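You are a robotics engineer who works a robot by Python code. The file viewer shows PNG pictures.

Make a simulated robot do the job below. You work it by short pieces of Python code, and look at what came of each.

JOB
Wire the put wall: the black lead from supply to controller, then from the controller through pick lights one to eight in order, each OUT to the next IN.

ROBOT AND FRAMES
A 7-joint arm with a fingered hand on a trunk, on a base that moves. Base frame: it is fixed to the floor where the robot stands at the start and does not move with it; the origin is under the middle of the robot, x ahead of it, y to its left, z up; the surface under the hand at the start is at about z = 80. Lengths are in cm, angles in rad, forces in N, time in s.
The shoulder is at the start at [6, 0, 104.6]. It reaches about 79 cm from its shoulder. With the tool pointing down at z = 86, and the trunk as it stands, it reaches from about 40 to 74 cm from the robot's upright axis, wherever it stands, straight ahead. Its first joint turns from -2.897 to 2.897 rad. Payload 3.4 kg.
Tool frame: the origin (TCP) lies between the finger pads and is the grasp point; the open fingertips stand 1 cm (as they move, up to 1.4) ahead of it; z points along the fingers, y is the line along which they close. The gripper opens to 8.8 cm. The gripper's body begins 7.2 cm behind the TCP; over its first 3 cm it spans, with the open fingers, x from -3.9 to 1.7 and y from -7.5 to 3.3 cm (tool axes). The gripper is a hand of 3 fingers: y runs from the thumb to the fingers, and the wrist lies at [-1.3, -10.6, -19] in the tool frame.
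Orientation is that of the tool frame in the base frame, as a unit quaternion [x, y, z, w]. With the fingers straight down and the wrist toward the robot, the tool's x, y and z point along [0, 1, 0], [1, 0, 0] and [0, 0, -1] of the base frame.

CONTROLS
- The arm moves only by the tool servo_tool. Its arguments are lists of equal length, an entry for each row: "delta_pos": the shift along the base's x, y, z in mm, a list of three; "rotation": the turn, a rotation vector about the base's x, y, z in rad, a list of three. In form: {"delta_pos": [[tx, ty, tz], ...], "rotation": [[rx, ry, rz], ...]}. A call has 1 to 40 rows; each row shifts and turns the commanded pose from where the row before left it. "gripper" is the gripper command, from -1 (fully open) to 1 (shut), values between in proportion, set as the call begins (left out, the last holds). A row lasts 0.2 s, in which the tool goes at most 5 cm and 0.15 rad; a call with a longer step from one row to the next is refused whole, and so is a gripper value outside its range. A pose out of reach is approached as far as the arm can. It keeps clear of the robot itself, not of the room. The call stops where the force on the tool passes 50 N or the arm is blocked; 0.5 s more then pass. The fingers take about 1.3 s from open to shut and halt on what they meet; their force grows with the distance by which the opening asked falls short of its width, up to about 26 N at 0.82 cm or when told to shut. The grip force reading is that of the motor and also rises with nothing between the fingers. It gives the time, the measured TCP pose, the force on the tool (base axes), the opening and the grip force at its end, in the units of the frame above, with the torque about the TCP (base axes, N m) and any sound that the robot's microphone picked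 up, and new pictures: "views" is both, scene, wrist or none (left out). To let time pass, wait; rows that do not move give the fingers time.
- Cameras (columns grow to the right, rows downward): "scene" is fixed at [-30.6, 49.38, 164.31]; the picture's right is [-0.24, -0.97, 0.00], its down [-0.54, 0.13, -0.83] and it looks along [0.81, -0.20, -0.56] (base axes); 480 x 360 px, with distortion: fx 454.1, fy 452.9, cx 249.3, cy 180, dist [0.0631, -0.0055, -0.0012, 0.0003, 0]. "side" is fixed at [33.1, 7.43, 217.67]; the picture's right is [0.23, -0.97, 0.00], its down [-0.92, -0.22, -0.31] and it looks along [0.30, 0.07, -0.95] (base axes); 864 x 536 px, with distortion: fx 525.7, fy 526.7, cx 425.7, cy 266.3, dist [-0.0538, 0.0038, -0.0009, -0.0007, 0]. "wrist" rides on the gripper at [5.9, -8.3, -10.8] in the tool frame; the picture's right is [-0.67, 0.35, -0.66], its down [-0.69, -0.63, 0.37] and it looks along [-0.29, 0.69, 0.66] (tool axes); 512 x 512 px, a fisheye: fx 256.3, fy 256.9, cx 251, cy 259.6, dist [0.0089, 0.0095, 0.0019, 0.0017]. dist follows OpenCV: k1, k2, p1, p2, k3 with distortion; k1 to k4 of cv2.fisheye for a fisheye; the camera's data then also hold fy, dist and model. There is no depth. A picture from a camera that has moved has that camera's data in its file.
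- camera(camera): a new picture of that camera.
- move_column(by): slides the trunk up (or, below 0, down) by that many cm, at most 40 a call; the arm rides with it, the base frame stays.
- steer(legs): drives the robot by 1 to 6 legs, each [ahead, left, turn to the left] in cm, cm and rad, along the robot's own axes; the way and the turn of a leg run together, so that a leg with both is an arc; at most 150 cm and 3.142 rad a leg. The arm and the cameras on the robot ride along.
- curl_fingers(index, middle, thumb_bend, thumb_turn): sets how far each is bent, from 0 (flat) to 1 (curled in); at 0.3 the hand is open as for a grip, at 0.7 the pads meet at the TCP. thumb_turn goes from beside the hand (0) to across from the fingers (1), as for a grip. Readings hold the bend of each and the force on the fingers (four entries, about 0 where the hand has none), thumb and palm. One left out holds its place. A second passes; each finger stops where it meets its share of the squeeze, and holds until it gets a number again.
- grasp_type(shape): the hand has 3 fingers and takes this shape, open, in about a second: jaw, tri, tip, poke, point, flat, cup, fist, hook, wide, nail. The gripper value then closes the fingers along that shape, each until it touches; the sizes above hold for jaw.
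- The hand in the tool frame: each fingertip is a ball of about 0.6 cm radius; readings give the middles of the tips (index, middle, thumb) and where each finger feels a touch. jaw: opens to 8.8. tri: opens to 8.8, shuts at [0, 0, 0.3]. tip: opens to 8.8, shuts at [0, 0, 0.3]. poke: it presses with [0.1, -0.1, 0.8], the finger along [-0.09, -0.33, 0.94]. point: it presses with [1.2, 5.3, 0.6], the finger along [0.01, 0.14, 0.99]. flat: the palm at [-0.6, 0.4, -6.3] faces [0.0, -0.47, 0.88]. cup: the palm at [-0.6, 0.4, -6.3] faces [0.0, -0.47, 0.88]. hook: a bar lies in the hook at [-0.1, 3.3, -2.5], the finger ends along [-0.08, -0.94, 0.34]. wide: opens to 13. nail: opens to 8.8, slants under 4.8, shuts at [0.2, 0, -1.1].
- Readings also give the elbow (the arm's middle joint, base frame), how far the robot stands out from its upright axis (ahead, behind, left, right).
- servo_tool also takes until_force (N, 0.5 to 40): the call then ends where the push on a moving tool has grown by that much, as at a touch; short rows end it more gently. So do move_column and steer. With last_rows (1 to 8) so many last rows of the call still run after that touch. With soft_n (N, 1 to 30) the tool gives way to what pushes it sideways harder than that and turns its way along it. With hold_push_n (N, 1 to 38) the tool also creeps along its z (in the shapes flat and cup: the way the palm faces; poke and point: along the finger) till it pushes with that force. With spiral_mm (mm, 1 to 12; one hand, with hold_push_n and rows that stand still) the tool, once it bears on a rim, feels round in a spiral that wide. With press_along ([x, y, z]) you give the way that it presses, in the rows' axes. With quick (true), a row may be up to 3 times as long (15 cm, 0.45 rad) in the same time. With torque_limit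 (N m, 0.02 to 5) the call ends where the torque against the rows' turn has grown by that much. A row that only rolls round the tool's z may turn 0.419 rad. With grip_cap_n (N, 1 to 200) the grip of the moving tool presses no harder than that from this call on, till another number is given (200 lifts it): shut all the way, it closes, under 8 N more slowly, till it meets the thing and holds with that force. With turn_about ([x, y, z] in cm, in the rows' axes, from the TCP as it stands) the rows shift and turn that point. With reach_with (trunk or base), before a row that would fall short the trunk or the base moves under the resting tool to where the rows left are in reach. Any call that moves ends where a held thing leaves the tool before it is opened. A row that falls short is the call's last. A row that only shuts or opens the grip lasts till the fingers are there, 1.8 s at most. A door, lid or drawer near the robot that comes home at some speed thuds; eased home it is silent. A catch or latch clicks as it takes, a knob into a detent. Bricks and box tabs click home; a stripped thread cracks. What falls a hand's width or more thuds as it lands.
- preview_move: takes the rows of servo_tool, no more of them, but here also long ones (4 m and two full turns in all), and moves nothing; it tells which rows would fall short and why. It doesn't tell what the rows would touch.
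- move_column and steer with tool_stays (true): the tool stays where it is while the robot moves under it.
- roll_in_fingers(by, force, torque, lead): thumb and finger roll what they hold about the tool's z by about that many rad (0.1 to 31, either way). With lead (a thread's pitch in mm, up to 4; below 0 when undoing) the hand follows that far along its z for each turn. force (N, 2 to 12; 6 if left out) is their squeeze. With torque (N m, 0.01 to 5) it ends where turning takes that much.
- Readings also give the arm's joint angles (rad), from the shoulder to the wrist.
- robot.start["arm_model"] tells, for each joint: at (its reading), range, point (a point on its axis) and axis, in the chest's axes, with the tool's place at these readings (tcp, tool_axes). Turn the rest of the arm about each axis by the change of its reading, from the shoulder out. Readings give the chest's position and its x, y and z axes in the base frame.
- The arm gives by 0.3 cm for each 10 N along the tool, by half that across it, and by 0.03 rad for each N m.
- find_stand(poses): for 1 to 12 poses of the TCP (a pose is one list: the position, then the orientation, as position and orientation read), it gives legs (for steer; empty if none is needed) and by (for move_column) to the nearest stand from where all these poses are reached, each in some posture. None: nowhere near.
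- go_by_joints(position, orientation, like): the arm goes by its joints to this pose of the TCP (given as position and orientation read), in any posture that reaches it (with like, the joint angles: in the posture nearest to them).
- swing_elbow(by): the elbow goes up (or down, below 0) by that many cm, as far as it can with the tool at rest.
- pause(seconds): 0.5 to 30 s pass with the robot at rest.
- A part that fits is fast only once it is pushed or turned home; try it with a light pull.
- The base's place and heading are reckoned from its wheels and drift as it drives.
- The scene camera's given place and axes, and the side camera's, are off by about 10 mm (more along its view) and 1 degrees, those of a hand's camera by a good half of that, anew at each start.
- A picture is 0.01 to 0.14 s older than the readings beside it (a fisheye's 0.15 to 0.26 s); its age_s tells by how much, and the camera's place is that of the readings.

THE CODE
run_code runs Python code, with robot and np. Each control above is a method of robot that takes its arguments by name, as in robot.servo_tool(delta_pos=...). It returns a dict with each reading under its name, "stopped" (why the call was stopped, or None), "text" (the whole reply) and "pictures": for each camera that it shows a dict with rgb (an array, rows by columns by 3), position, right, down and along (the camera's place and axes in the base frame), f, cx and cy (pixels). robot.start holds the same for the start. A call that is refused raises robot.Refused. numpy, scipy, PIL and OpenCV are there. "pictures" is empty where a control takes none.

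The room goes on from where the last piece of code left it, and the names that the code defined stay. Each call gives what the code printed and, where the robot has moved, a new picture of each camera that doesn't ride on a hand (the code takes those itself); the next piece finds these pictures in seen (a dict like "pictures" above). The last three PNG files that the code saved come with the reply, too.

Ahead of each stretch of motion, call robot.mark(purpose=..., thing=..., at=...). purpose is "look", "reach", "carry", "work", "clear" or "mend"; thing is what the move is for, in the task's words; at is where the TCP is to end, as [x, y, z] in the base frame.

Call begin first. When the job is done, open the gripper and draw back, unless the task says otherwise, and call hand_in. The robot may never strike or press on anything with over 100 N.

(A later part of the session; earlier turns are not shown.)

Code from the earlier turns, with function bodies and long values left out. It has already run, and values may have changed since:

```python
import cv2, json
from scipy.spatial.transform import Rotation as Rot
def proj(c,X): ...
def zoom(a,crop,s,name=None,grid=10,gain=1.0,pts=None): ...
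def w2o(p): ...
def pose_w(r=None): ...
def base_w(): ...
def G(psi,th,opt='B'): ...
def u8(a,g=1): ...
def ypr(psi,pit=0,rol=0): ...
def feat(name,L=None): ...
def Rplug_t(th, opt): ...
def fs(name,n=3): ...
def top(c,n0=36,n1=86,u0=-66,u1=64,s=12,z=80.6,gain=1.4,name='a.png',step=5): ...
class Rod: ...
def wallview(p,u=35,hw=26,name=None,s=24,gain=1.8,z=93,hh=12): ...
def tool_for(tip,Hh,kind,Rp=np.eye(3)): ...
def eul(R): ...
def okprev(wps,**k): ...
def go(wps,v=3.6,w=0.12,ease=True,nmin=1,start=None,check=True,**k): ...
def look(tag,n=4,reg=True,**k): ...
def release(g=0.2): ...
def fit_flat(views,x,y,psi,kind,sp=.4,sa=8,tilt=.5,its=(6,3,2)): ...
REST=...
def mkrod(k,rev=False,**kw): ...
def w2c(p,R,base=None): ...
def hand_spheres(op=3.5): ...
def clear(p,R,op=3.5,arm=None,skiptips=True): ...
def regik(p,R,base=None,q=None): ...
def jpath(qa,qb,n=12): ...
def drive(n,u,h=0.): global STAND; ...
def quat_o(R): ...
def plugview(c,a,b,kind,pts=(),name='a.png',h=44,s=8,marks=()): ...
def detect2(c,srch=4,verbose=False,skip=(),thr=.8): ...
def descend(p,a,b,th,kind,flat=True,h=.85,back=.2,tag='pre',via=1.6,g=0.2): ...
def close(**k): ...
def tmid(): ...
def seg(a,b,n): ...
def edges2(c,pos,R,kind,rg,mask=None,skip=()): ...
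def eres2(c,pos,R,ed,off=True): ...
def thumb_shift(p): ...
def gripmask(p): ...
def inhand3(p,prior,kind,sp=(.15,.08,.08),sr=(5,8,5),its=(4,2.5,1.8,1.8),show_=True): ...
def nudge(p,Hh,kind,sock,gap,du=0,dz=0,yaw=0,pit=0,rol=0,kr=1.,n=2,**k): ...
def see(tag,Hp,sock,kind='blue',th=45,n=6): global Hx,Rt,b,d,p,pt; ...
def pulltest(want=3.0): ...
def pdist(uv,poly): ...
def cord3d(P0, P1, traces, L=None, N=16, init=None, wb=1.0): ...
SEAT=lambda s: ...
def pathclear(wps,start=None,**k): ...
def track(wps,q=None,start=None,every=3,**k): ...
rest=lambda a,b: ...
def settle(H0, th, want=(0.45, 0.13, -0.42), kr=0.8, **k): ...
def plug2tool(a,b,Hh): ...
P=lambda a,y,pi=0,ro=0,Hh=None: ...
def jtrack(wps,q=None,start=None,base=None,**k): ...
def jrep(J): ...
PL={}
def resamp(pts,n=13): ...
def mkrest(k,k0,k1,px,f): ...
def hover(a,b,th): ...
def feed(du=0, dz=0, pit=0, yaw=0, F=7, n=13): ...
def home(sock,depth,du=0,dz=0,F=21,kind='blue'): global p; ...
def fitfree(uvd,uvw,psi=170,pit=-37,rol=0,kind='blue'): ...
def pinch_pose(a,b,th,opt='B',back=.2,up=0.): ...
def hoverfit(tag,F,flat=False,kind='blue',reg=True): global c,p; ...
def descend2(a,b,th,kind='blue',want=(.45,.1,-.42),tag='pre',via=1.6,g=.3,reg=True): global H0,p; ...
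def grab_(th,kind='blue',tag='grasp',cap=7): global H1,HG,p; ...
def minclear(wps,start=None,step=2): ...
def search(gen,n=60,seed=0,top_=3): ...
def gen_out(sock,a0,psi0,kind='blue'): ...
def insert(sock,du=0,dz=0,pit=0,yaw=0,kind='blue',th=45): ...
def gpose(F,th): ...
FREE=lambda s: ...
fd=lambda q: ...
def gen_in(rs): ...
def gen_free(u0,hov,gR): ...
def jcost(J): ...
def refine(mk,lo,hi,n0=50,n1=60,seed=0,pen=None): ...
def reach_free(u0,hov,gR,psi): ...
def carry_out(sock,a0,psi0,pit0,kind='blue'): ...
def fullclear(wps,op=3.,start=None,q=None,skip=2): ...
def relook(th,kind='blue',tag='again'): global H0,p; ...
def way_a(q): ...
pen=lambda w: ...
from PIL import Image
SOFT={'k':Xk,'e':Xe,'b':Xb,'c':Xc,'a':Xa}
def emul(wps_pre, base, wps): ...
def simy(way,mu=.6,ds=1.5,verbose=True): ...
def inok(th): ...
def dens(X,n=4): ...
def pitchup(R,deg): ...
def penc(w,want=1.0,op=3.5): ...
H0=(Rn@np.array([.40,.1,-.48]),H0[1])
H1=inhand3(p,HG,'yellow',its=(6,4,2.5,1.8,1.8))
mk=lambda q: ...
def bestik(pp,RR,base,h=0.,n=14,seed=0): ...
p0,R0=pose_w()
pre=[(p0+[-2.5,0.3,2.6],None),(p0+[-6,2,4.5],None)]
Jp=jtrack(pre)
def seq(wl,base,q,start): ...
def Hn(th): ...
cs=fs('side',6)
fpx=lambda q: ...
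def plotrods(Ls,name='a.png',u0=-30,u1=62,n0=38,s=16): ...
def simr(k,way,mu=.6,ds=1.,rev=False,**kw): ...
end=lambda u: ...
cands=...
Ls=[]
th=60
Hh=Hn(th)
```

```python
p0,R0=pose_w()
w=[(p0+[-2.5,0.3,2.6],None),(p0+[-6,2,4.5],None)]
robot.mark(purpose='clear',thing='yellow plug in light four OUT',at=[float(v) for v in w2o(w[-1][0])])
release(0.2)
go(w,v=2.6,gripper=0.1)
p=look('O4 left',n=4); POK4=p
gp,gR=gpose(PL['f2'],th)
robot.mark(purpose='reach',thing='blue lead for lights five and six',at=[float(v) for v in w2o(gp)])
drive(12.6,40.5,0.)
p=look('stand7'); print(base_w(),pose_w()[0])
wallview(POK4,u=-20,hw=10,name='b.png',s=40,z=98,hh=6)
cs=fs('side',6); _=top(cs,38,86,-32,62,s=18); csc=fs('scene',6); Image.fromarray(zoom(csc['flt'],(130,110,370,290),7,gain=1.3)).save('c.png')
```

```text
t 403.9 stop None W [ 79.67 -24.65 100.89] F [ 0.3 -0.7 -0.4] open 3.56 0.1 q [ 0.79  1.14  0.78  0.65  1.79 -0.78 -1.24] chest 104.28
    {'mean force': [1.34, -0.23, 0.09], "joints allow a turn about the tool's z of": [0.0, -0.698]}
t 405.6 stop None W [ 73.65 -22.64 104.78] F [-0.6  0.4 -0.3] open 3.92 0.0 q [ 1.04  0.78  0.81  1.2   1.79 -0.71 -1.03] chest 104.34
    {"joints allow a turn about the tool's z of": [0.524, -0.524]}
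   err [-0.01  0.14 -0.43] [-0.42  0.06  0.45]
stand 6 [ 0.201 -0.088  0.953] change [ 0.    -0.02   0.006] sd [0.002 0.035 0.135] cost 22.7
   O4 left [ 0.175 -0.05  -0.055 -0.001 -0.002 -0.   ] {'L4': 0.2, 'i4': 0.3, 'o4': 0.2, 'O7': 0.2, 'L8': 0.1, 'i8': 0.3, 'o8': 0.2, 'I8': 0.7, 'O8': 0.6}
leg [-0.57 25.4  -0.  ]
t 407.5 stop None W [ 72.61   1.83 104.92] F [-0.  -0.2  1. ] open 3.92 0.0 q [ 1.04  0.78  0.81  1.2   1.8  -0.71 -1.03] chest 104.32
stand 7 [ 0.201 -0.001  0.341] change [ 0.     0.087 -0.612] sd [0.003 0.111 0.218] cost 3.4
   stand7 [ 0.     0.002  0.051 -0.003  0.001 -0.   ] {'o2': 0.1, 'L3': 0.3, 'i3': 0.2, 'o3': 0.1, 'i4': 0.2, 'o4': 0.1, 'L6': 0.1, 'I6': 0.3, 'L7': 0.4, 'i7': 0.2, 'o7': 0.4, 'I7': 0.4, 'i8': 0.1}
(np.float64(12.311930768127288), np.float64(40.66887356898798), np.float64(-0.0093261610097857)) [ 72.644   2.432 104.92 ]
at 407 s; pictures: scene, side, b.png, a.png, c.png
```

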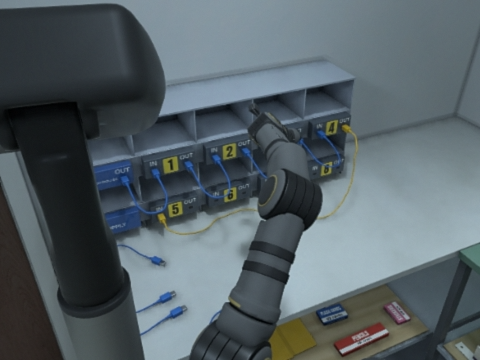

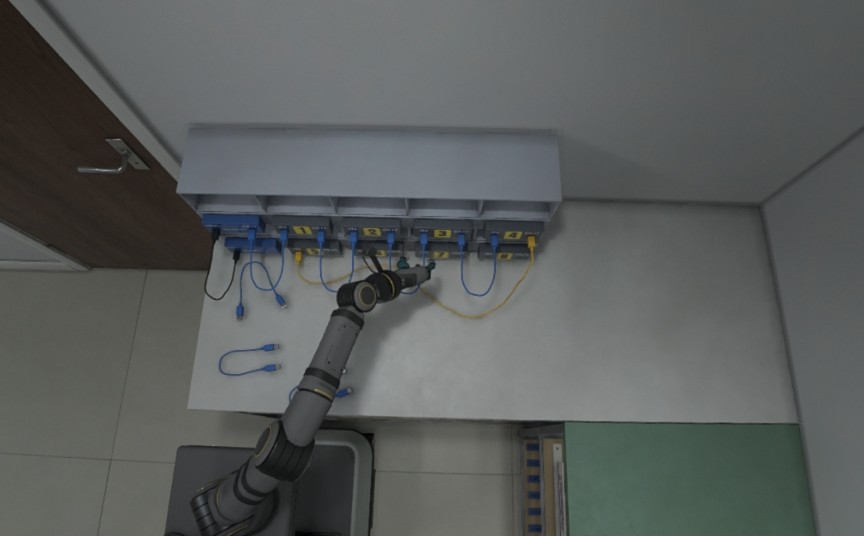

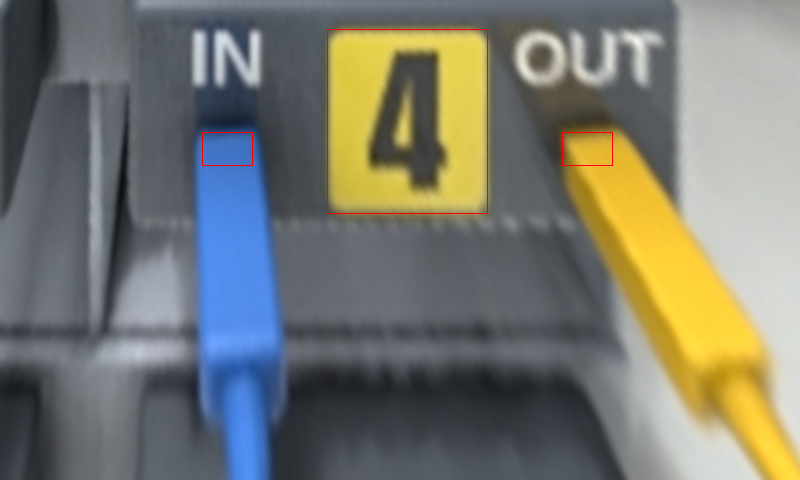

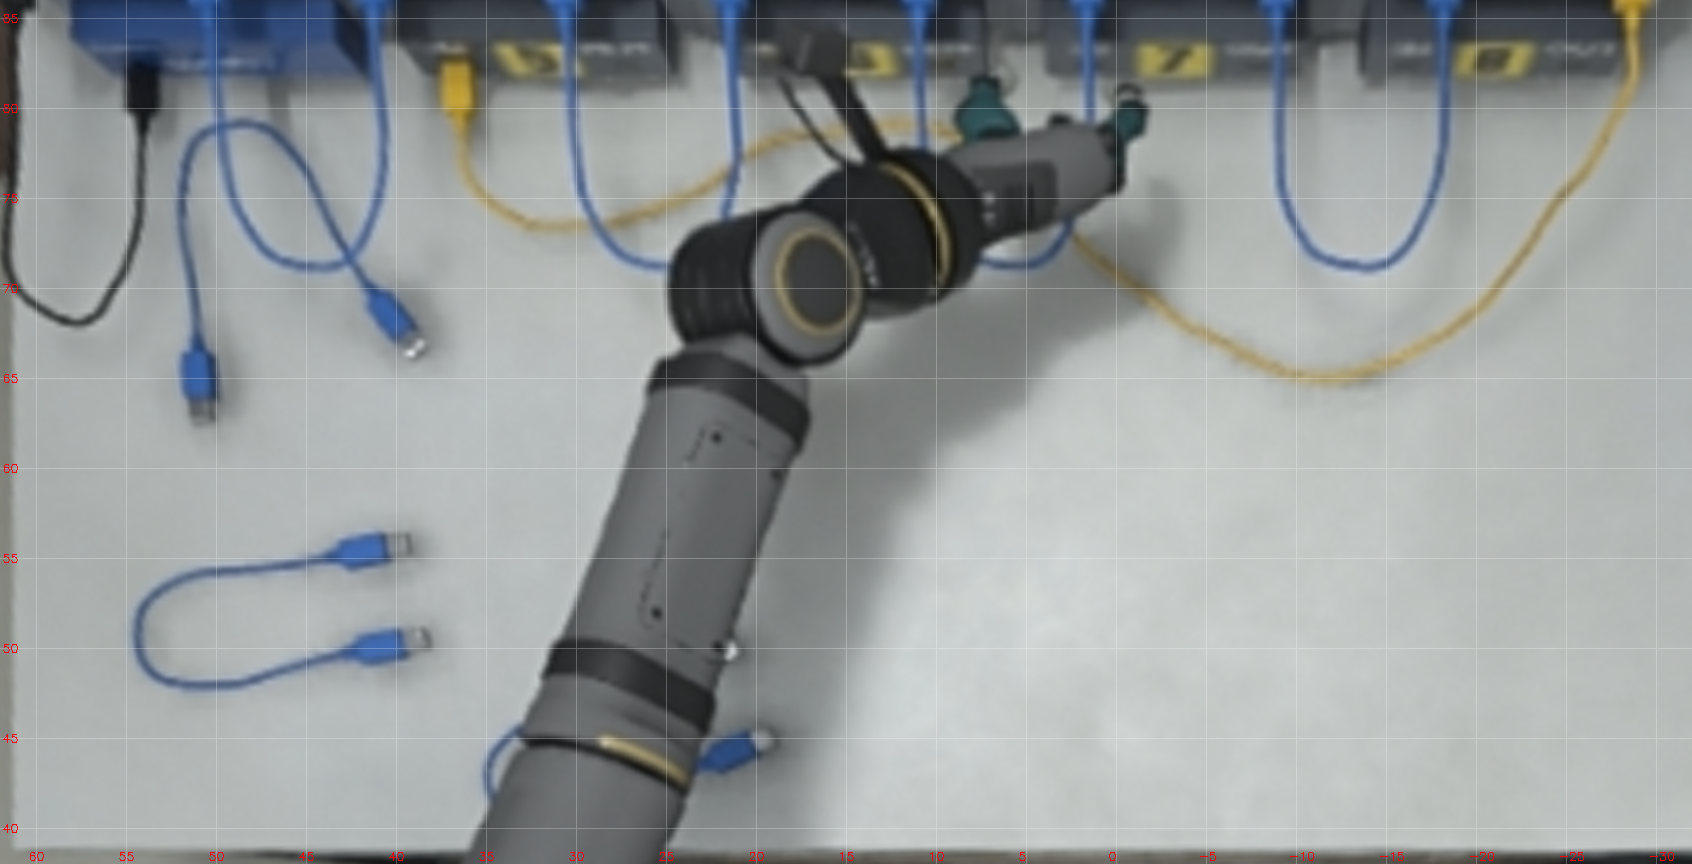

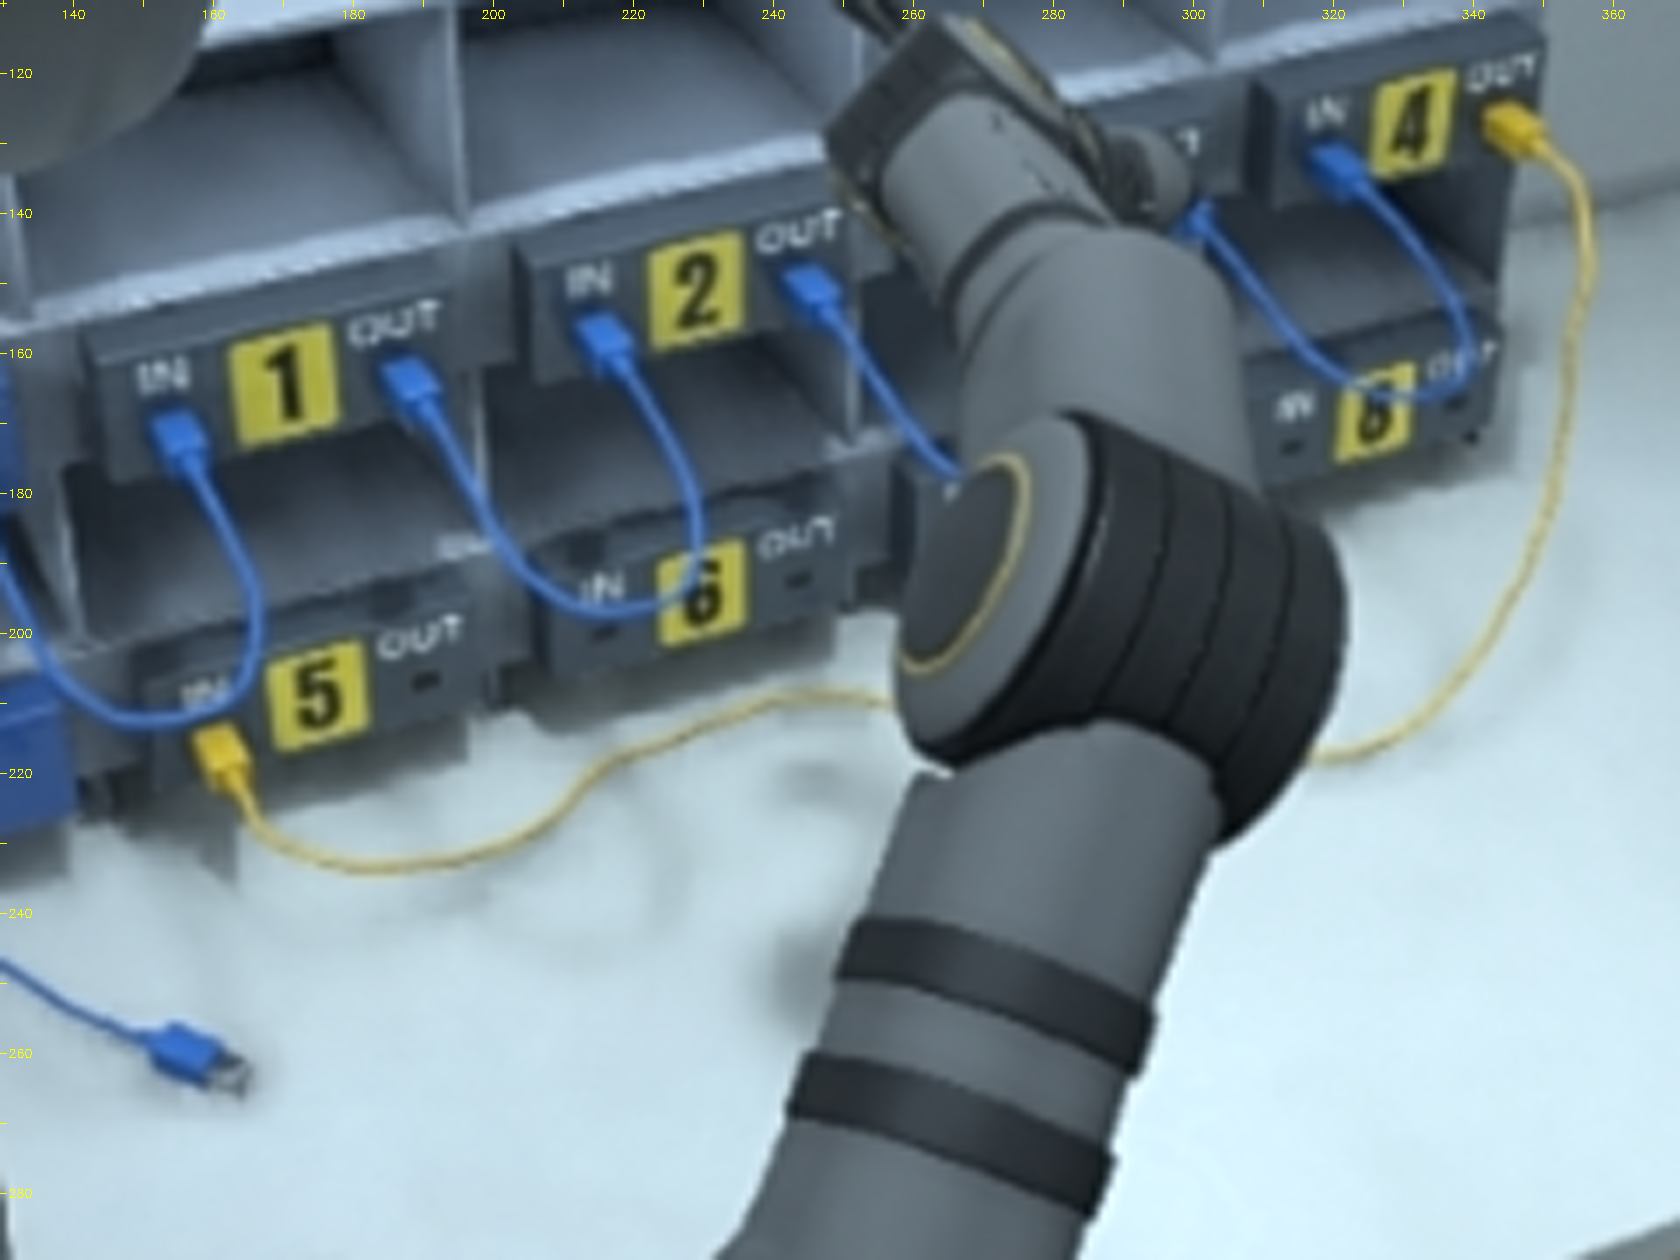

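```python
def t2px(qs,n1,u1,s,c=None):
    qs=np.array(qs,float); return proj(c or cs,np.c_[n1-qs[:,1]/s,u1-qs[:,0]/s,np.full(len(qs),80.6)])
tr_side=t2px([(462,150),(470,190),(510,217),(560,228),(640,215),(710,190),(780,143),(850,130),(900,123),(950,130),(1080,240),(1130,280),(1200,333),(1270,367),(1330,378),(1400,357),(1460,322),(1510,270),(1560,200),(1600,145),(1630,70)],86,62,18)
tr_scene=np.array([(260,830),(320,860),(390,868),(470,857),(550,820),(610,762),(700,725),(790,697),(870,700),(1320,757),(1390,742),(1450,690),(1500,620),(1545,520),(1565,400),(1585,290),(1582,190)])/7+[130,110]
Xy0=dens([(78.1,35.3,85.3),(75,34.8,84.9),(72.5,32.5,83.8),(72.3,29.5,82.4),(73.7,25,80.8),(77.5,19.5,80.3),(79.3,11.5,80.3),(76,5,80.3),(70,-1,80.3),(65,-11,80.5),(66,-18,84),(70,-22,92),(74,-24,99),(78.1,-24.7,100.3)])
Xy=cord3d(SEAT('I5'),SEAT('O4'),[(cs,tr_side),(csc,tr_scene)],L=87,N=26,init=resamp(Xy0,27)[2:-2]); print(Xy[::4].round(1).tolist())
SOFT['y']=Xy
def boxpts(F): return np.array([F[0]+F[1]@[x_,y_,z_] for x_ in(-1.2,0,1.2) for y_ in(-.55,.55) for z_ in (.42,)]+[F[0]+F[1]@[x_,0,.15] for x_ in (2.3,-2,-3)])
SOFT['f1']=boxpts(PL['f1'])
p0,R0=pose_w(); gp,gR=gpose(PL['f2'],th)
def hovr(gp,gR,dpsi=0,dth=0,off=(1.6,-1.8,-3.6),up=.8):
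    R=Rot.from_euler('z',dpsi,degrees=True).as_matrix()@gR@Rot.from_euler('y',dth,degrees=True).as_matrix(); return gp+R@np.array(off)+[0,0,up],R
hov=hovr(gp,gR,6,0,(1.4,-.8,-3.2),.5)
mk=lambda q:[([q[0],q[1],q[2]],G(q[3],q[4])),([q[5],q[6],q[7]],G(q[8],q[9])),hov,(gp,gR)]
out=refine(mk,[61,8,102,-25,35,50,28,88,-65,42],[68,20,106,0,55,57,38,97,-35,62],n0=25,n1=40,pen=lambda w:penc(w[:-1],2.))
wps=out[0][1]; print(fullclear(wps,3.2),okprev(wps)); print(jtrack(wps)['Q'][-6:].round(2))
```

```text
len 88.0
cord fit [np.float64(2.1), np.float64(1.8)]
[[78.1, 35.3, 85.3], [74.8, 35.3, 85.3], [72.7, 33.1, 84.1], [72.4, 30.0, 82.8], [73.2, 27.0, 81.7], [74.6, 24.0, 81.1], [76.3, 21.1, 80.8], [77.9, 18.1, 80.7], [78.8, 14.9, 80.6], [78.9, 11.5, 80.5], [77.9, 8.3, 80.4], [76.1, 5.5, 80.3], [73.9, 3.0, 80.3], [71.6, 0.4, 80.2], [69.4, -2.1, 80.2], [67.4, -4.9, 80.2], [65.8, -7.8, 80.6], [64.6, -10.7, 81.6], [64.4, -13.5, 83.5], [64.8, -15.8, 85.9], [65.6, -17.7, 88.6], [66.8, -19.3, 91.4], [68.2, -20.7, 94.1], [69.9, -22.1, 96.6], [72.0, -23.6, 98.8], [74.8, -24.7, 100.3], [78.1, -24.7, 100.3]]
6.43 [ 63.  12. 104. -25.  36.  53.  34.  92. -65.  47.]
n 18 len 3.61 vmax 0.18 lim 0.06 err 0.01 q [ 0.02  1.2   0.62  1.52  2.22 -1.9   1.25] elbow z min 7.0
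    {'hard': 0.8, 'f1': 0.6}
6.44 [ 65.  13. 102. -24.  38.  52.  35.  88. -65.  50.]
n 18 len 3.58 vmax 0.17 lim 0.06 err 0.01 q [ 0.02  1.21  0.63  1.52  2.21 -1.9   1.25] elbow z min 7.0
    {'hard': 0.8, 'f1': 0.6}
18 rows: every row is in reach
fingertips at the last pose, as now bent (base frame): [[38.4, 49.8, 80.9], [39.6, 54.6, 82.3], [43.1, 51.6, 80.9]]
{'hard': ((0.8, 6, 't'), 18), 'f1': ((0.8, 12), 18)} True
[[ 0.3   0.78  0.78  1.83  2.1  -1.82  0.82]
 [ 0.17  0.9   0.75  1.76  2.15 -1.88  0.99]
 [ 0.06  1.01  0.72  1.67  2.19 -1.92  1.13]
 [-0.02  1.12  0.67  1.58  2.21 -1.94  1.23]
 [ 0.    1.18  0.64  1.54  2.22 -1.92  1.25]
 [ 0.02  1.2   0.62  1.52  2.22 -1.9   1.25]]
at 407 s; pictures: scene, side
```

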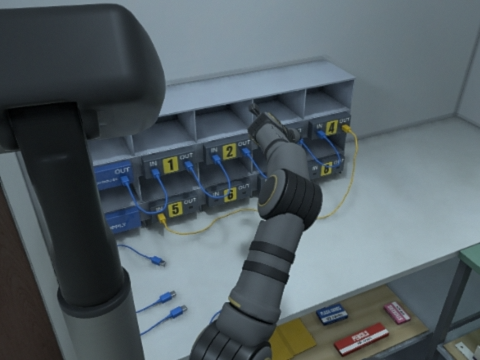

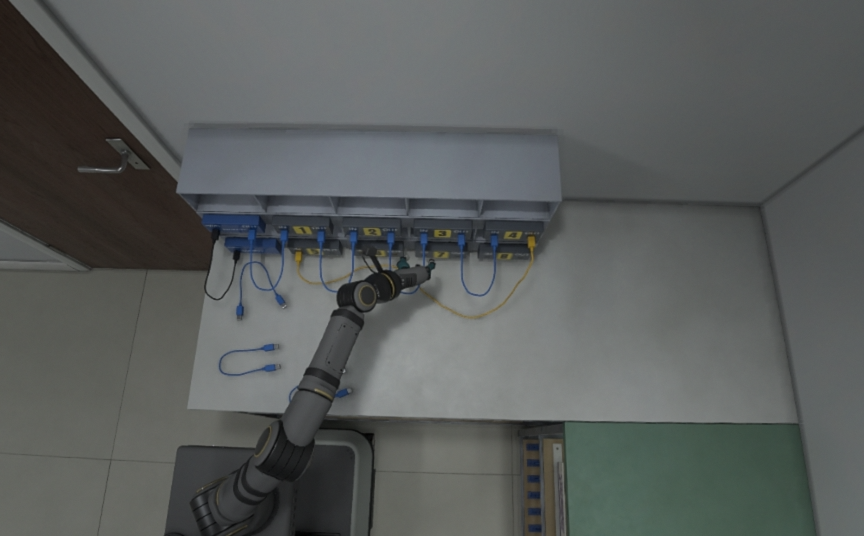

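```python
go(wps[:-1],gripper=0.15)
a,b=hoverfit('f2 hover',PL['f2'],flat=True,kind='blue',reg=False)
Image.fromarray(u8(p['flt'],1.4)).resize((1024,1024)).save('b.png')
```

```text
t 411.3 stop None W [50.04 43.51 84.37] F [ 0.3 -0.3 -0.3] open 3.83 0.0 q [-0.09  1.08  0.57  1.58  2.27 -1.89  1.18] chest 104.32
    {"joints allow a turn about the tool's z of": [1.92, -4.189]}
   err [-0.1   0.08 -0.04] [-0.2   0.1   0.14]
[50.08 41.54 80.64] [-80.   -0.1  -0. ] [-0.73  0.14 -0.04 -0.02  0.1   1.51] [0.05 0.04 0.06 0.5  0.49 1.18] 0.51 25
at 411 s; pictures: scene, side, a.png, b.png
```

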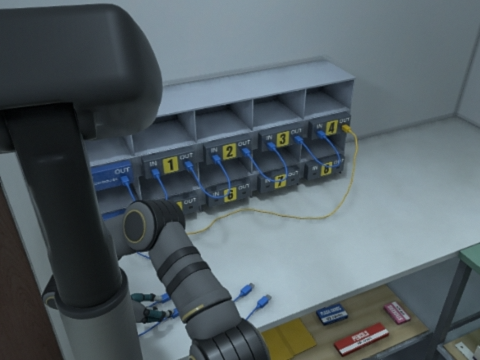

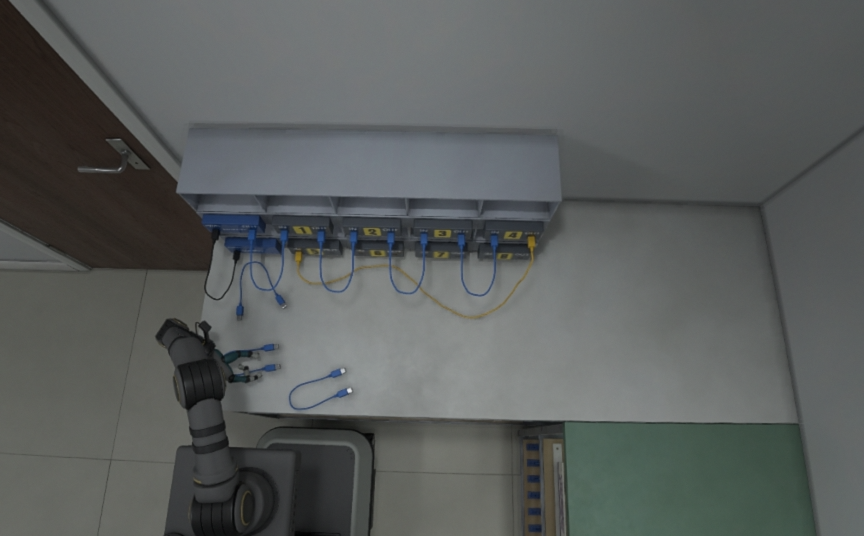

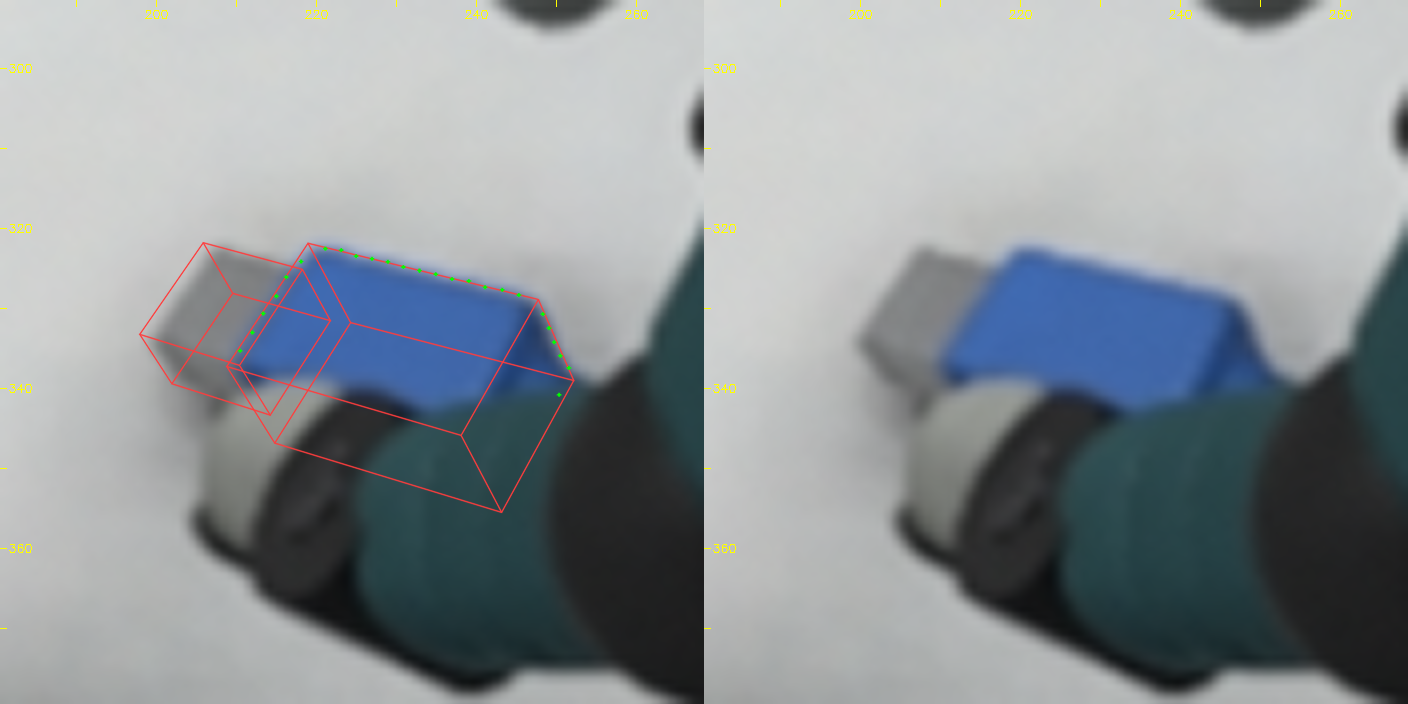

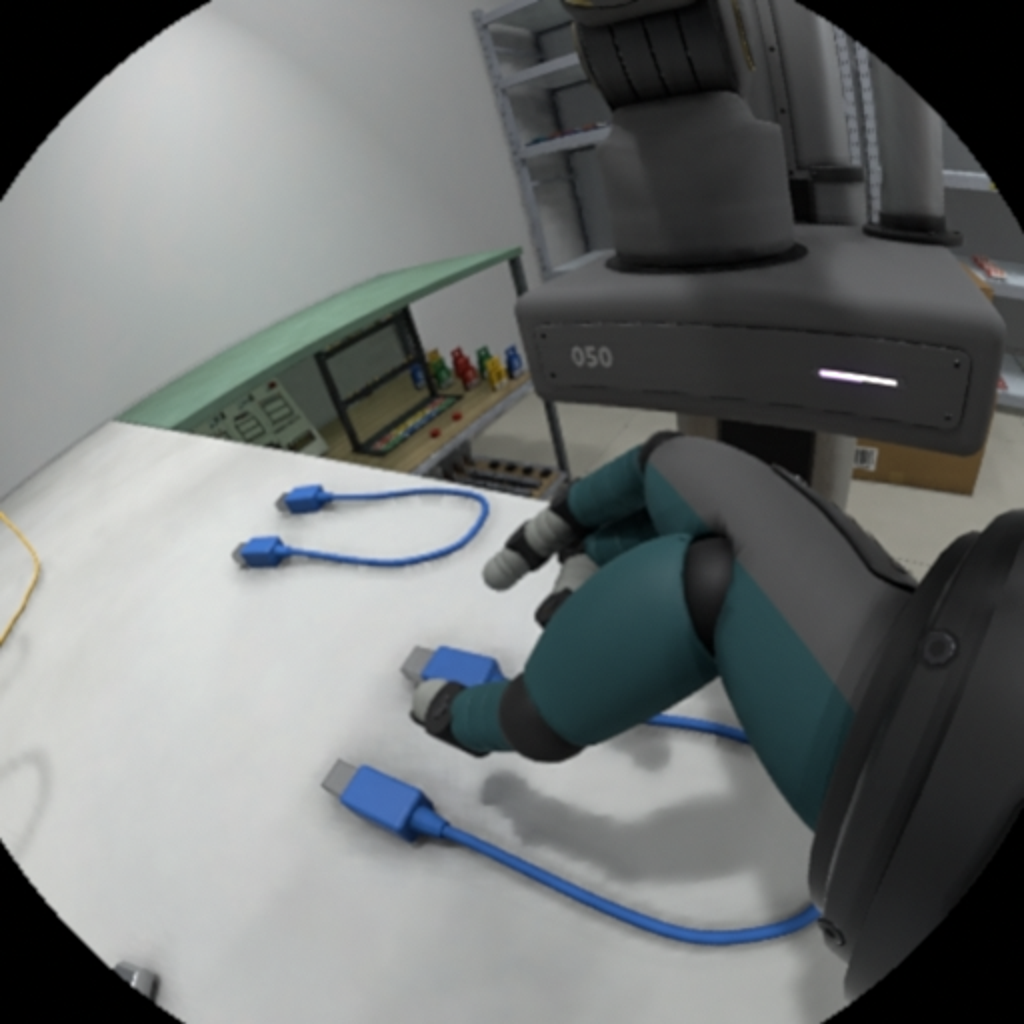

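```python
SOFT['f1']=boxpts((PL['f1'][0]+[0,.7,0],PL['f1'][1]))
descend2(a,b,th,'blue',want=(.5,.1,-.40),g=.3,reg=False,tag='f2 pre')
print(inok(th))
if inok(th): grab_(th,'blue',cap=7)
```

```text
clear {'hard': (0.8, 6, 't'), 'f1': (0.6, 12)}
t 412.7 stop None W [49.89 41.97 81.07] F [ 0.1 -0.5 -0.7] open 3.02 0.0 q [-0.07  1.16  0.52  1.52  2.28 -1.85  1.2 ] chest 104.32
    {"joints allow a turn about the tool's z of": [1.92, -4.189]}
   err [-0.   -0.04  0.03] [-0.02 -0.   -0.29]
in hand: change [ 0.63  0.06 -0.2 ] [ 1.7  0.7 -0.5] sd [0.05 0.05 0.06] [0.8 0.6 0.7] {'ft': 14, 'nt': 10, 'nb': 2, 'Ft': 9, 'Fn': 5, 'Rf': 4, 'Rt': 6, 'Nf': 5, 'Nn': 6, 'NF': 6} rms 0.29 thumb (array([-5., 10.]), 0.9572973847389221)
  plug in hand: centre [ 1.13  0.14 -0.53] ypr [-0.2 -0.8  1.6]
[[0.01, 2.12, 0.4], [-0.76, -0.4, -3.94], [0.07, -2.18, 0.35]] [0.1, 0.0, 0.0, 0.0, 0.0, 0.1]
False
at 413 s; pictures: scene, side, a.png
```

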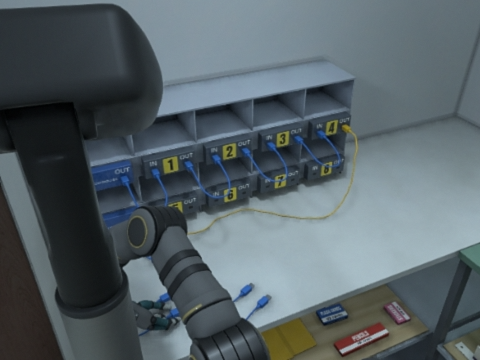

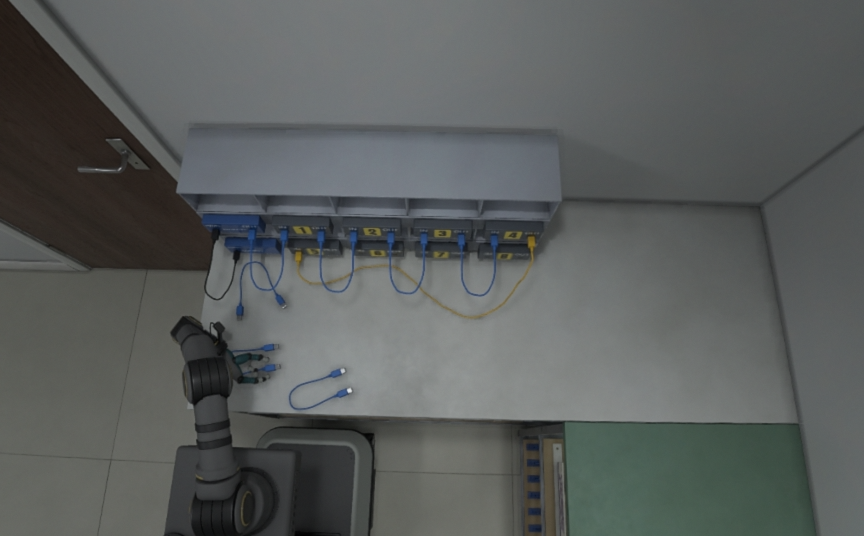

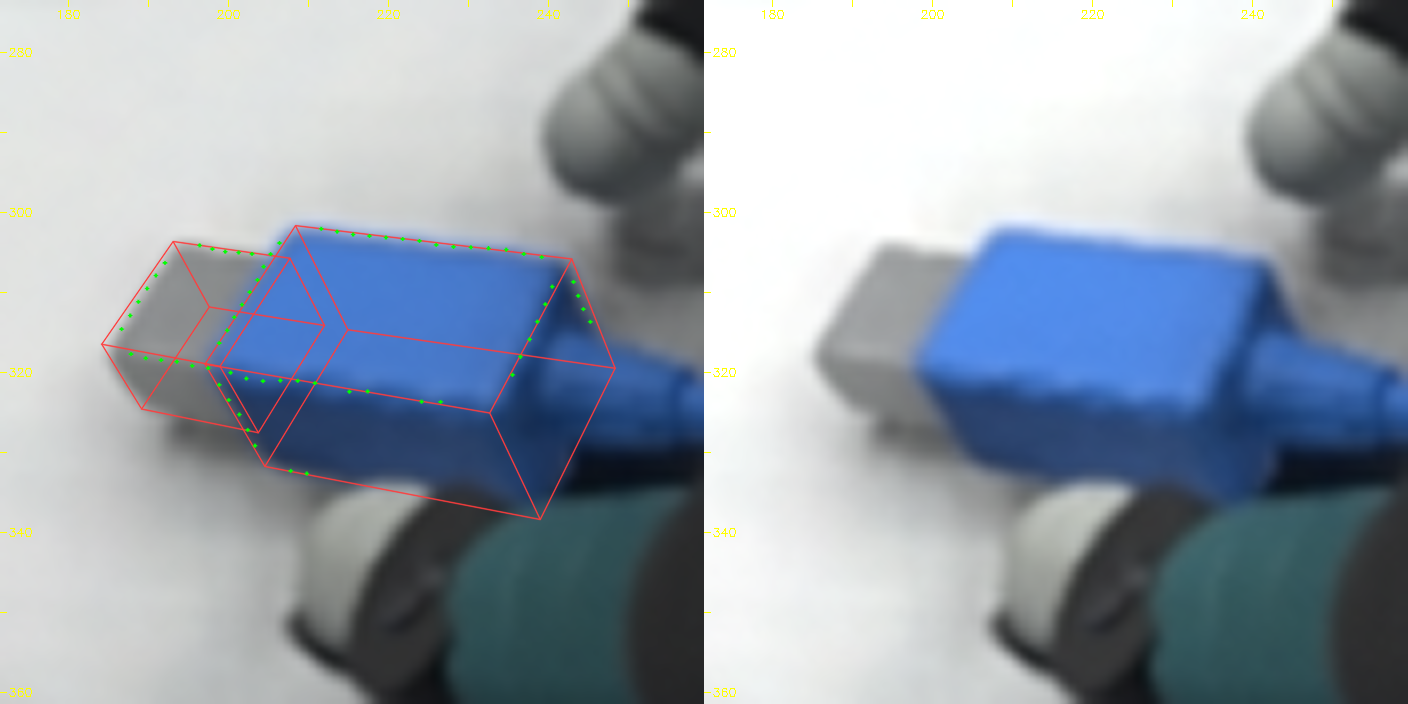

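```python
H0=settle(H0,th,(.5,.12,-.43),.5)
relook(th,'blue')
print(inok(th))
if inok(th): grab_(th,'blue',cap=7)
```

```text
settle [ 0.12 -0.62 -0.1 ] [ 0.5 -0.7 -0.1]
t 413.5 stop None W [49.99 41.45 81.04] F [ 0.   0.2 -0.1] open 3.06 0.0 q [-0.05  1.15  0.52  1.54  2.27 -1.82  1.2 ] chest 104.32
    {"joints allow a turn about the tool's z of": [1.745, -4.189]}
in hand: change [ 0.08 -0.17  0.1 ] [ 0.5 -1.2  1.4] sd [0.04 0.04 0.05] [0.8 0.6 0.7] {'ft': 7, 'nt': 11, 'nb': 1, 'Ft': 9, 'Fn': 5, 'Rf': 4, 'Rt': 7, 'Nf': 6, 'Nn': 6, 'NF': 5} rms 0.29 thumb (array([-5., 10.]), 0.918823778629303)
  plug in hand: centre [ 0.58 -0.05 -0.34] ypr [1.3 0.8 1.3]
[0.0, 0.1, 0.1, 0.0, 0.0, 0.0] None
True
t 415.2 stop None W [49.98 41.45 81.02] F [0.  0.  0.4] open 1.39 7.3 q [-0.05  1.15  0.52  1.54  2.27 -1.82  1.2 ] chest 104.32
    {'mean force': [0.08, 0.02, -0.03], 'touch': [[0.03, 0.96, 0.33], None, [-0.03, -0.68, 0.19]], "joints allow a turn about the tool's z of": [1.745, -4.189]}
tips [[0.09, 1.33, 0.34], [-0.69, -0.3, -4.41], [-0.02, -1.04, 0.19]] forces [6.3, 0.0, 0.0, 0.0, 6.3, 0.1]
in hand: change [-0.26 -0.24  0.2 ] [-0.9  0.4  1.6] sd [0.04 0.04 0.05] [1.1 0.6 0.9] {'ft': 5, 'nt': 3, 'nb': 0, 'Ft': 9, 'Fn': 5, 'Rf': 3, 'Rt': 7, 'Nf': 6, 'Nn': 5, 'NF': 6} rms 0.31 thumb (array([ 0.5, -2.5]), 0.9910756349563599)
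  plug in hand: centre [ 0.31 -0.14 -0.14] ypr [2.9 0.4 0.4]
at 415 s; pictures: scene, side, a.png, b.png
```

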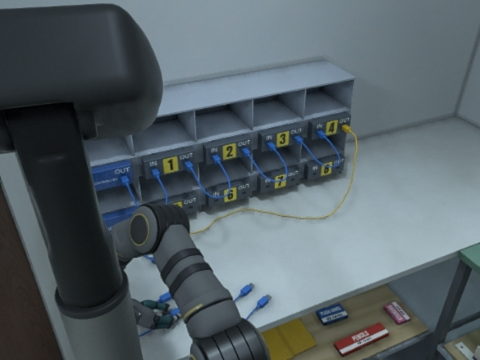

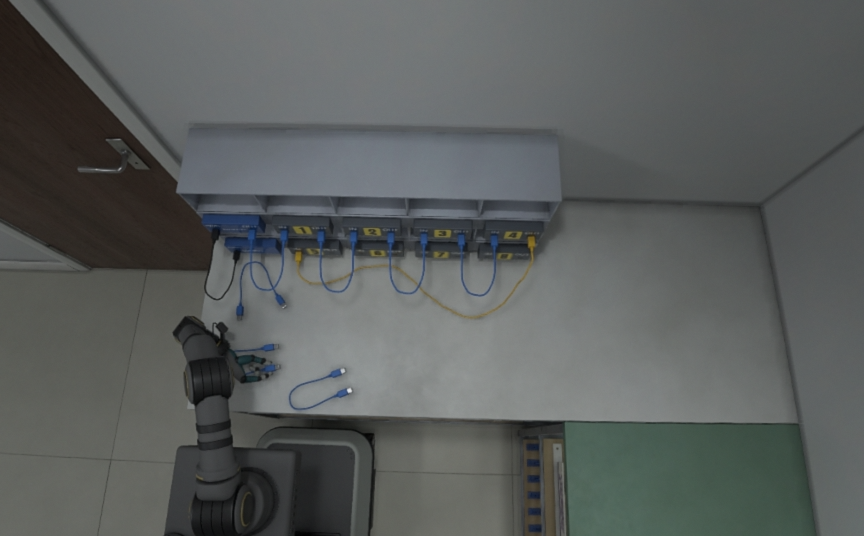

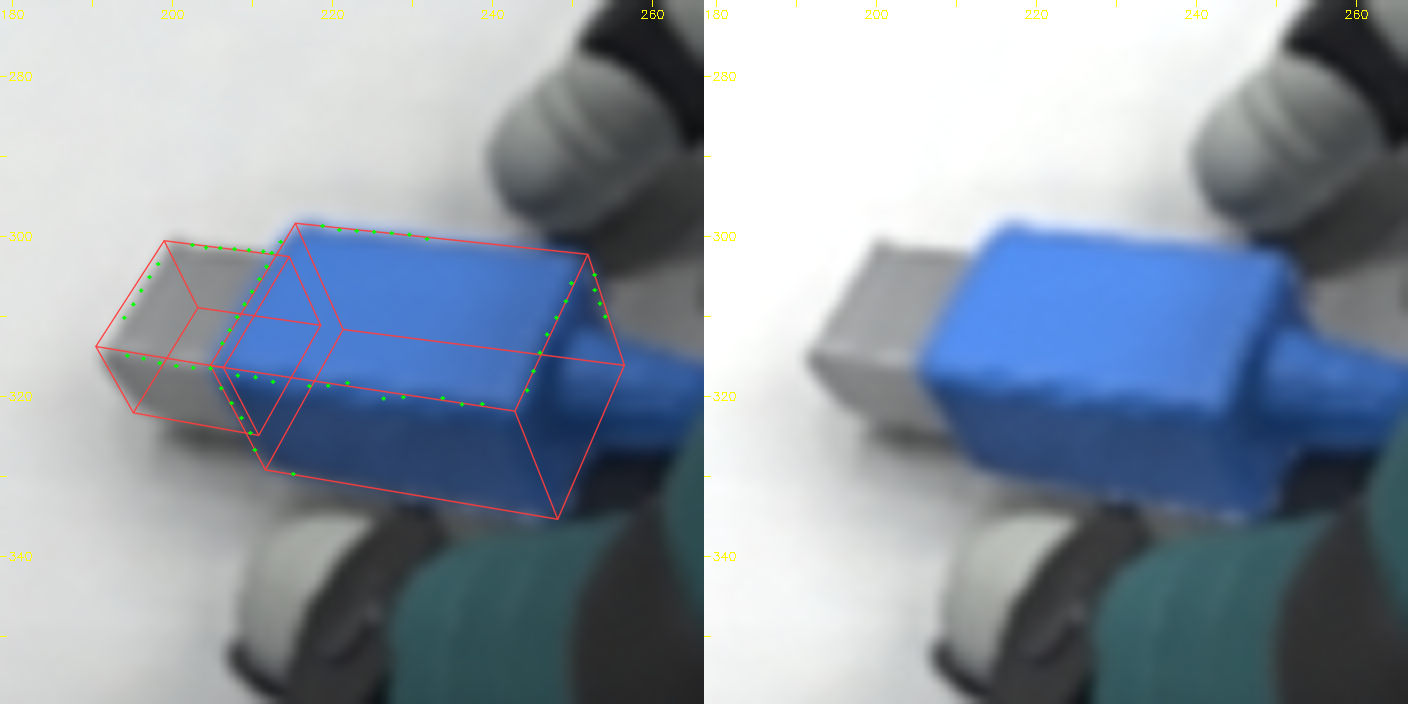

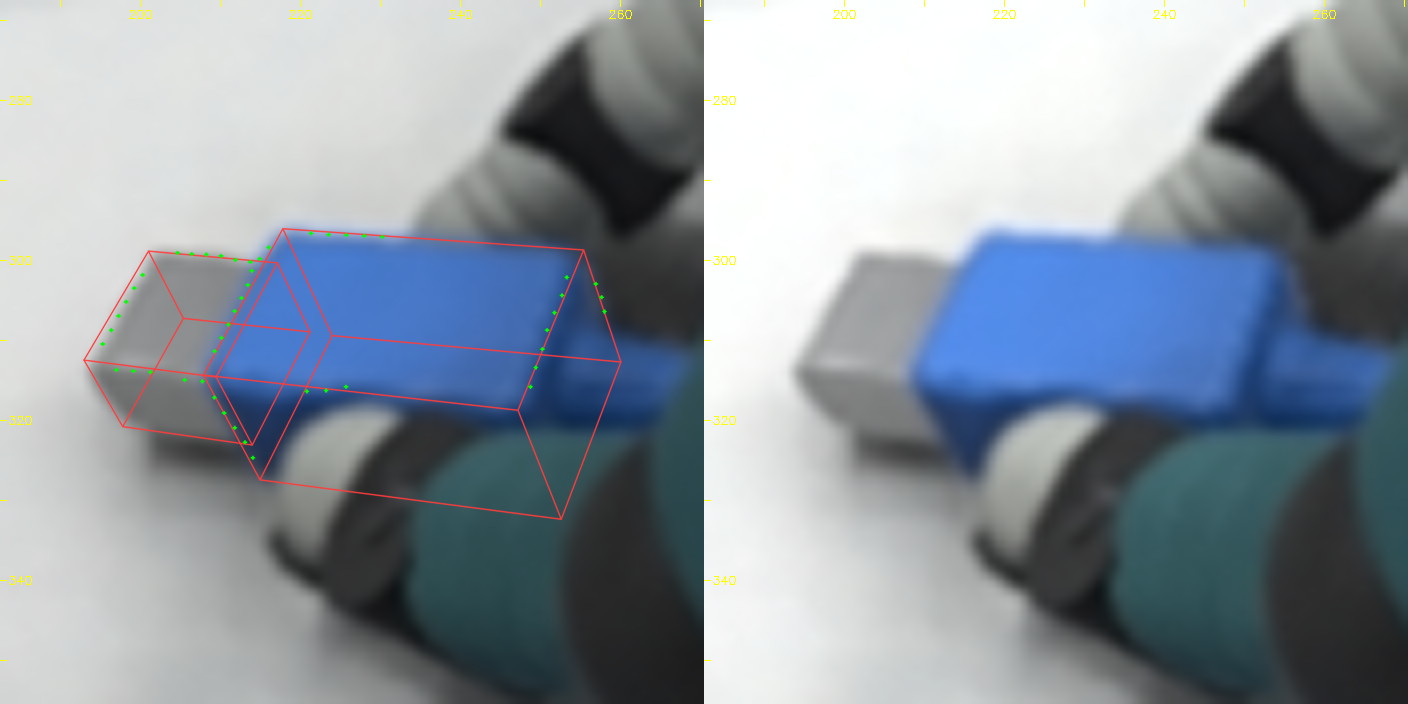

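```python
Rn=Rplug_t(th,'B'); HG=(Rn@np.array([.36,-.12,-.2]),H1[1]); SOFT.pop('f1')
pt,Rt=pose_w(); a0=pt+Rt@H1[0]; e0=eul(Rt@H1[1]); print(a0,e0); S=feat('I6')
mk=lambda q:[P(a0+[.4,-1.6,3.8],e0[0]+8,1),P([q[0],q[1],q[2]],q[3],q[4]),P([q[5],S[1]+q[6],q[7]],q[8],q[9]),P([73.5,S[1],84.8],0,q[9]*.6),tool_for(S-[1.2,0,0],H1,'blue')]
out=refine(mk,[55,24,85,-50,-4,65,0,84.5,-14,0],[60,32,89,-25,6,69,3,86,0,6],n0=25,n1=35,pen=lambda w:penc(w,1.,1.5))
wps=out[0][1]; q=out[0][2]; print(fullclear(wps,1.5),okprev(wps))
for mu in (.4,.8):
    rd,o=simr('f',[(a0+[.4,-1.6,3.8],e0[0]+8),(q[:3],q[3]),([q[5],S[1]+q[6],q[7]],q[8])]+end(18.3),mu); print(rd.free(),[x[-1].round(1).tolist() for x in o])
```

```text
[49.901 41.121 80.873] [-77.397  -0.054   1.512]
5.77 [ 56.  29.  86. -50.   4.  69.   0.  84. -13.   3.]
n 15 len 2.64 vmax 0.16 lim 0.18 err 0.0 q [ 0.35  0.92  0.13  1.62  0.79 -0.72  0.68] elbow z min 9.0
    {'hard': 4.2, 'b': 0.4}
5.79 [ 57.  31.  86. -47.   5.  68.   1.  84. -14.   3.]
n 15 len 2.65 vmax 0.17 lim 0.18 err 0.0 q [ 0.34  0.92  0.12  1.62  0.79 -0.72  0.69] elbow z min 9.0
    {'hard': 4.1, 'b': 0.4}
15 rows: every row is in reach
fingertips at the last pose, as now bent (base frame): [[72.1, 32.5, 85.3], [67.4, 33.4, 87.0], [71.6, 34.8, 85.3]]
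{'hard': ((2.9, 11, '6'), 15), 'b': ((0.3, 22), 15)} True
(array([61.357, 32.794, 80.672]), array([110.205,  -0.107,  -0.214])) [[55.3, 41.5, 80.7], [56.2, 39.6, 80.7], [58.1, 38.1, 80.7], [59.1, 35.6, 80.7], [61.4, 32.8, 80.7]]
(array([59.98 , 34.45 , 80.673]), array([118.302,  -0.114,  -0.167])) [[55.3, 41.6, 80.7], [55.2, 39.6, 80.7], [57.0, 38.7, 80.7], [57.5, 37.7, 80.7], [60.0, 34.5, 80.7]]
at 415 s; pictures: scene, side
```

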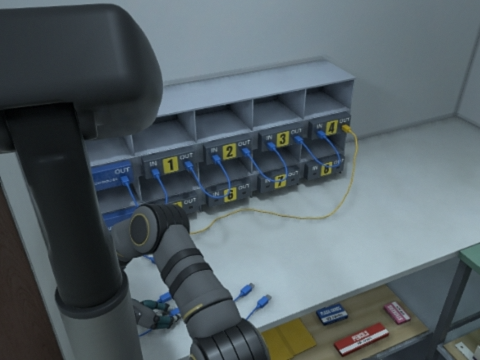

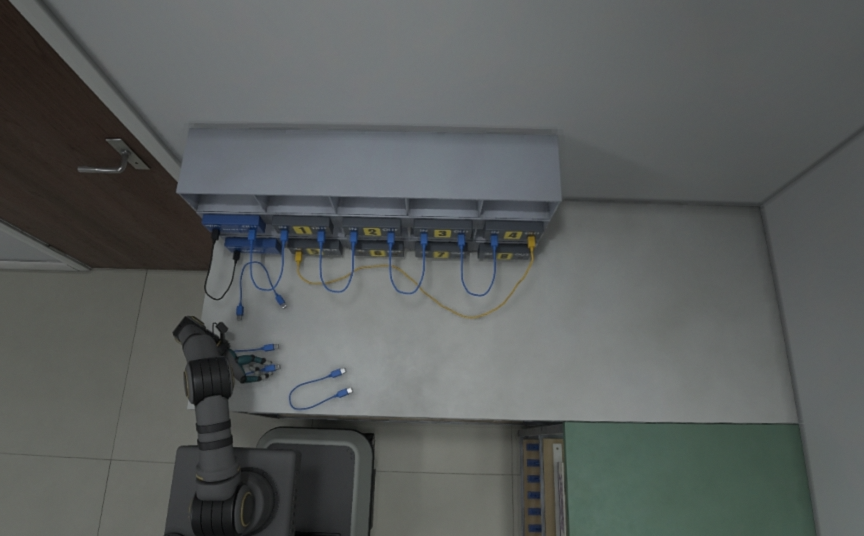

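```python
robot.mark(purpose='carry',thing='blue plug to light six IN',at=[float(v) for v in w2o(wps[-1][0])])
go(wps,v=2.3,grip_cap_n=9.5)
see('I6 front',H1,'I6','blue',th,n=4)
```

```text
t 419.8 stop None W [76.72 18.29 85.37] F [-0.2  0.4 -0.6] open 1.38 9.5 q [ 0.34  0.93  0.11  1.61  0.81 -0.72  0.68] chest 104.29
    {'touch': [[0.14, 0.93, 0.31], None, [0.13, -0.63, 0.18]], "joints allow a turn about the tool's z of": [4.014, -6.283]}
   err [-0.01 -0.19 -0.04] [-0.2   0.24 -0.18]
stand 7 [ 0.201 -0.053  0.487] change [-0.    -0.052  0.146] sd [0.002 0.088 0.149] cost 14.5
   I6 front [ 0.014 -0.114 -0.01   0.002 -0.002  0.001] {'o2': 0.6, 'o5': 0.3, 'O5': 0.5, 'L6': 0.1, 'i6': 0.5, 'o6': 0.3, 'I6': 0.5, 'O6': 0.3, 'L7': 0.1, 'i7': 0.3, 'o7': 0.3, 'I7': 0.3, 'O7': 0.3, 'L8': 0.1}
in hand: change [ 0.03 -0.04  0.04] [-0.9 -5.6 -0.8] sd [0.03 0.04 0.04] [1.1 0.7 0.9] {'ft': 5, 'nt': 4, 'nb': 0, 'Ft': 9, 'Fn': 5, 'Rf': 4, 'Rt': 5, 'Nf': 3, 'Nn': 6, 'NF': 3} rms 0.22 thumb (array([ 0.  , -3.25]), 0.9810817837715149)
  plug in hand: centre [ 0.39 -0.16 -0.16] ypr [ 2.1  6.  -0.5]
tip - socket [-1.04 -0.25  0.06] plug ypr [-0.8  5.5 -1. ] | tool seen - read [ 0.09  0.13 -0.12]
[[0.09, 1.33, 0.34], [-0.71, -0.16, -4.89], [0.08, -1.06, 0.19]] [8.0, 0.0, 0.1, 0.0, 8.0, 0.0]
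at 420 s; pictures: scene, side, a.png
```

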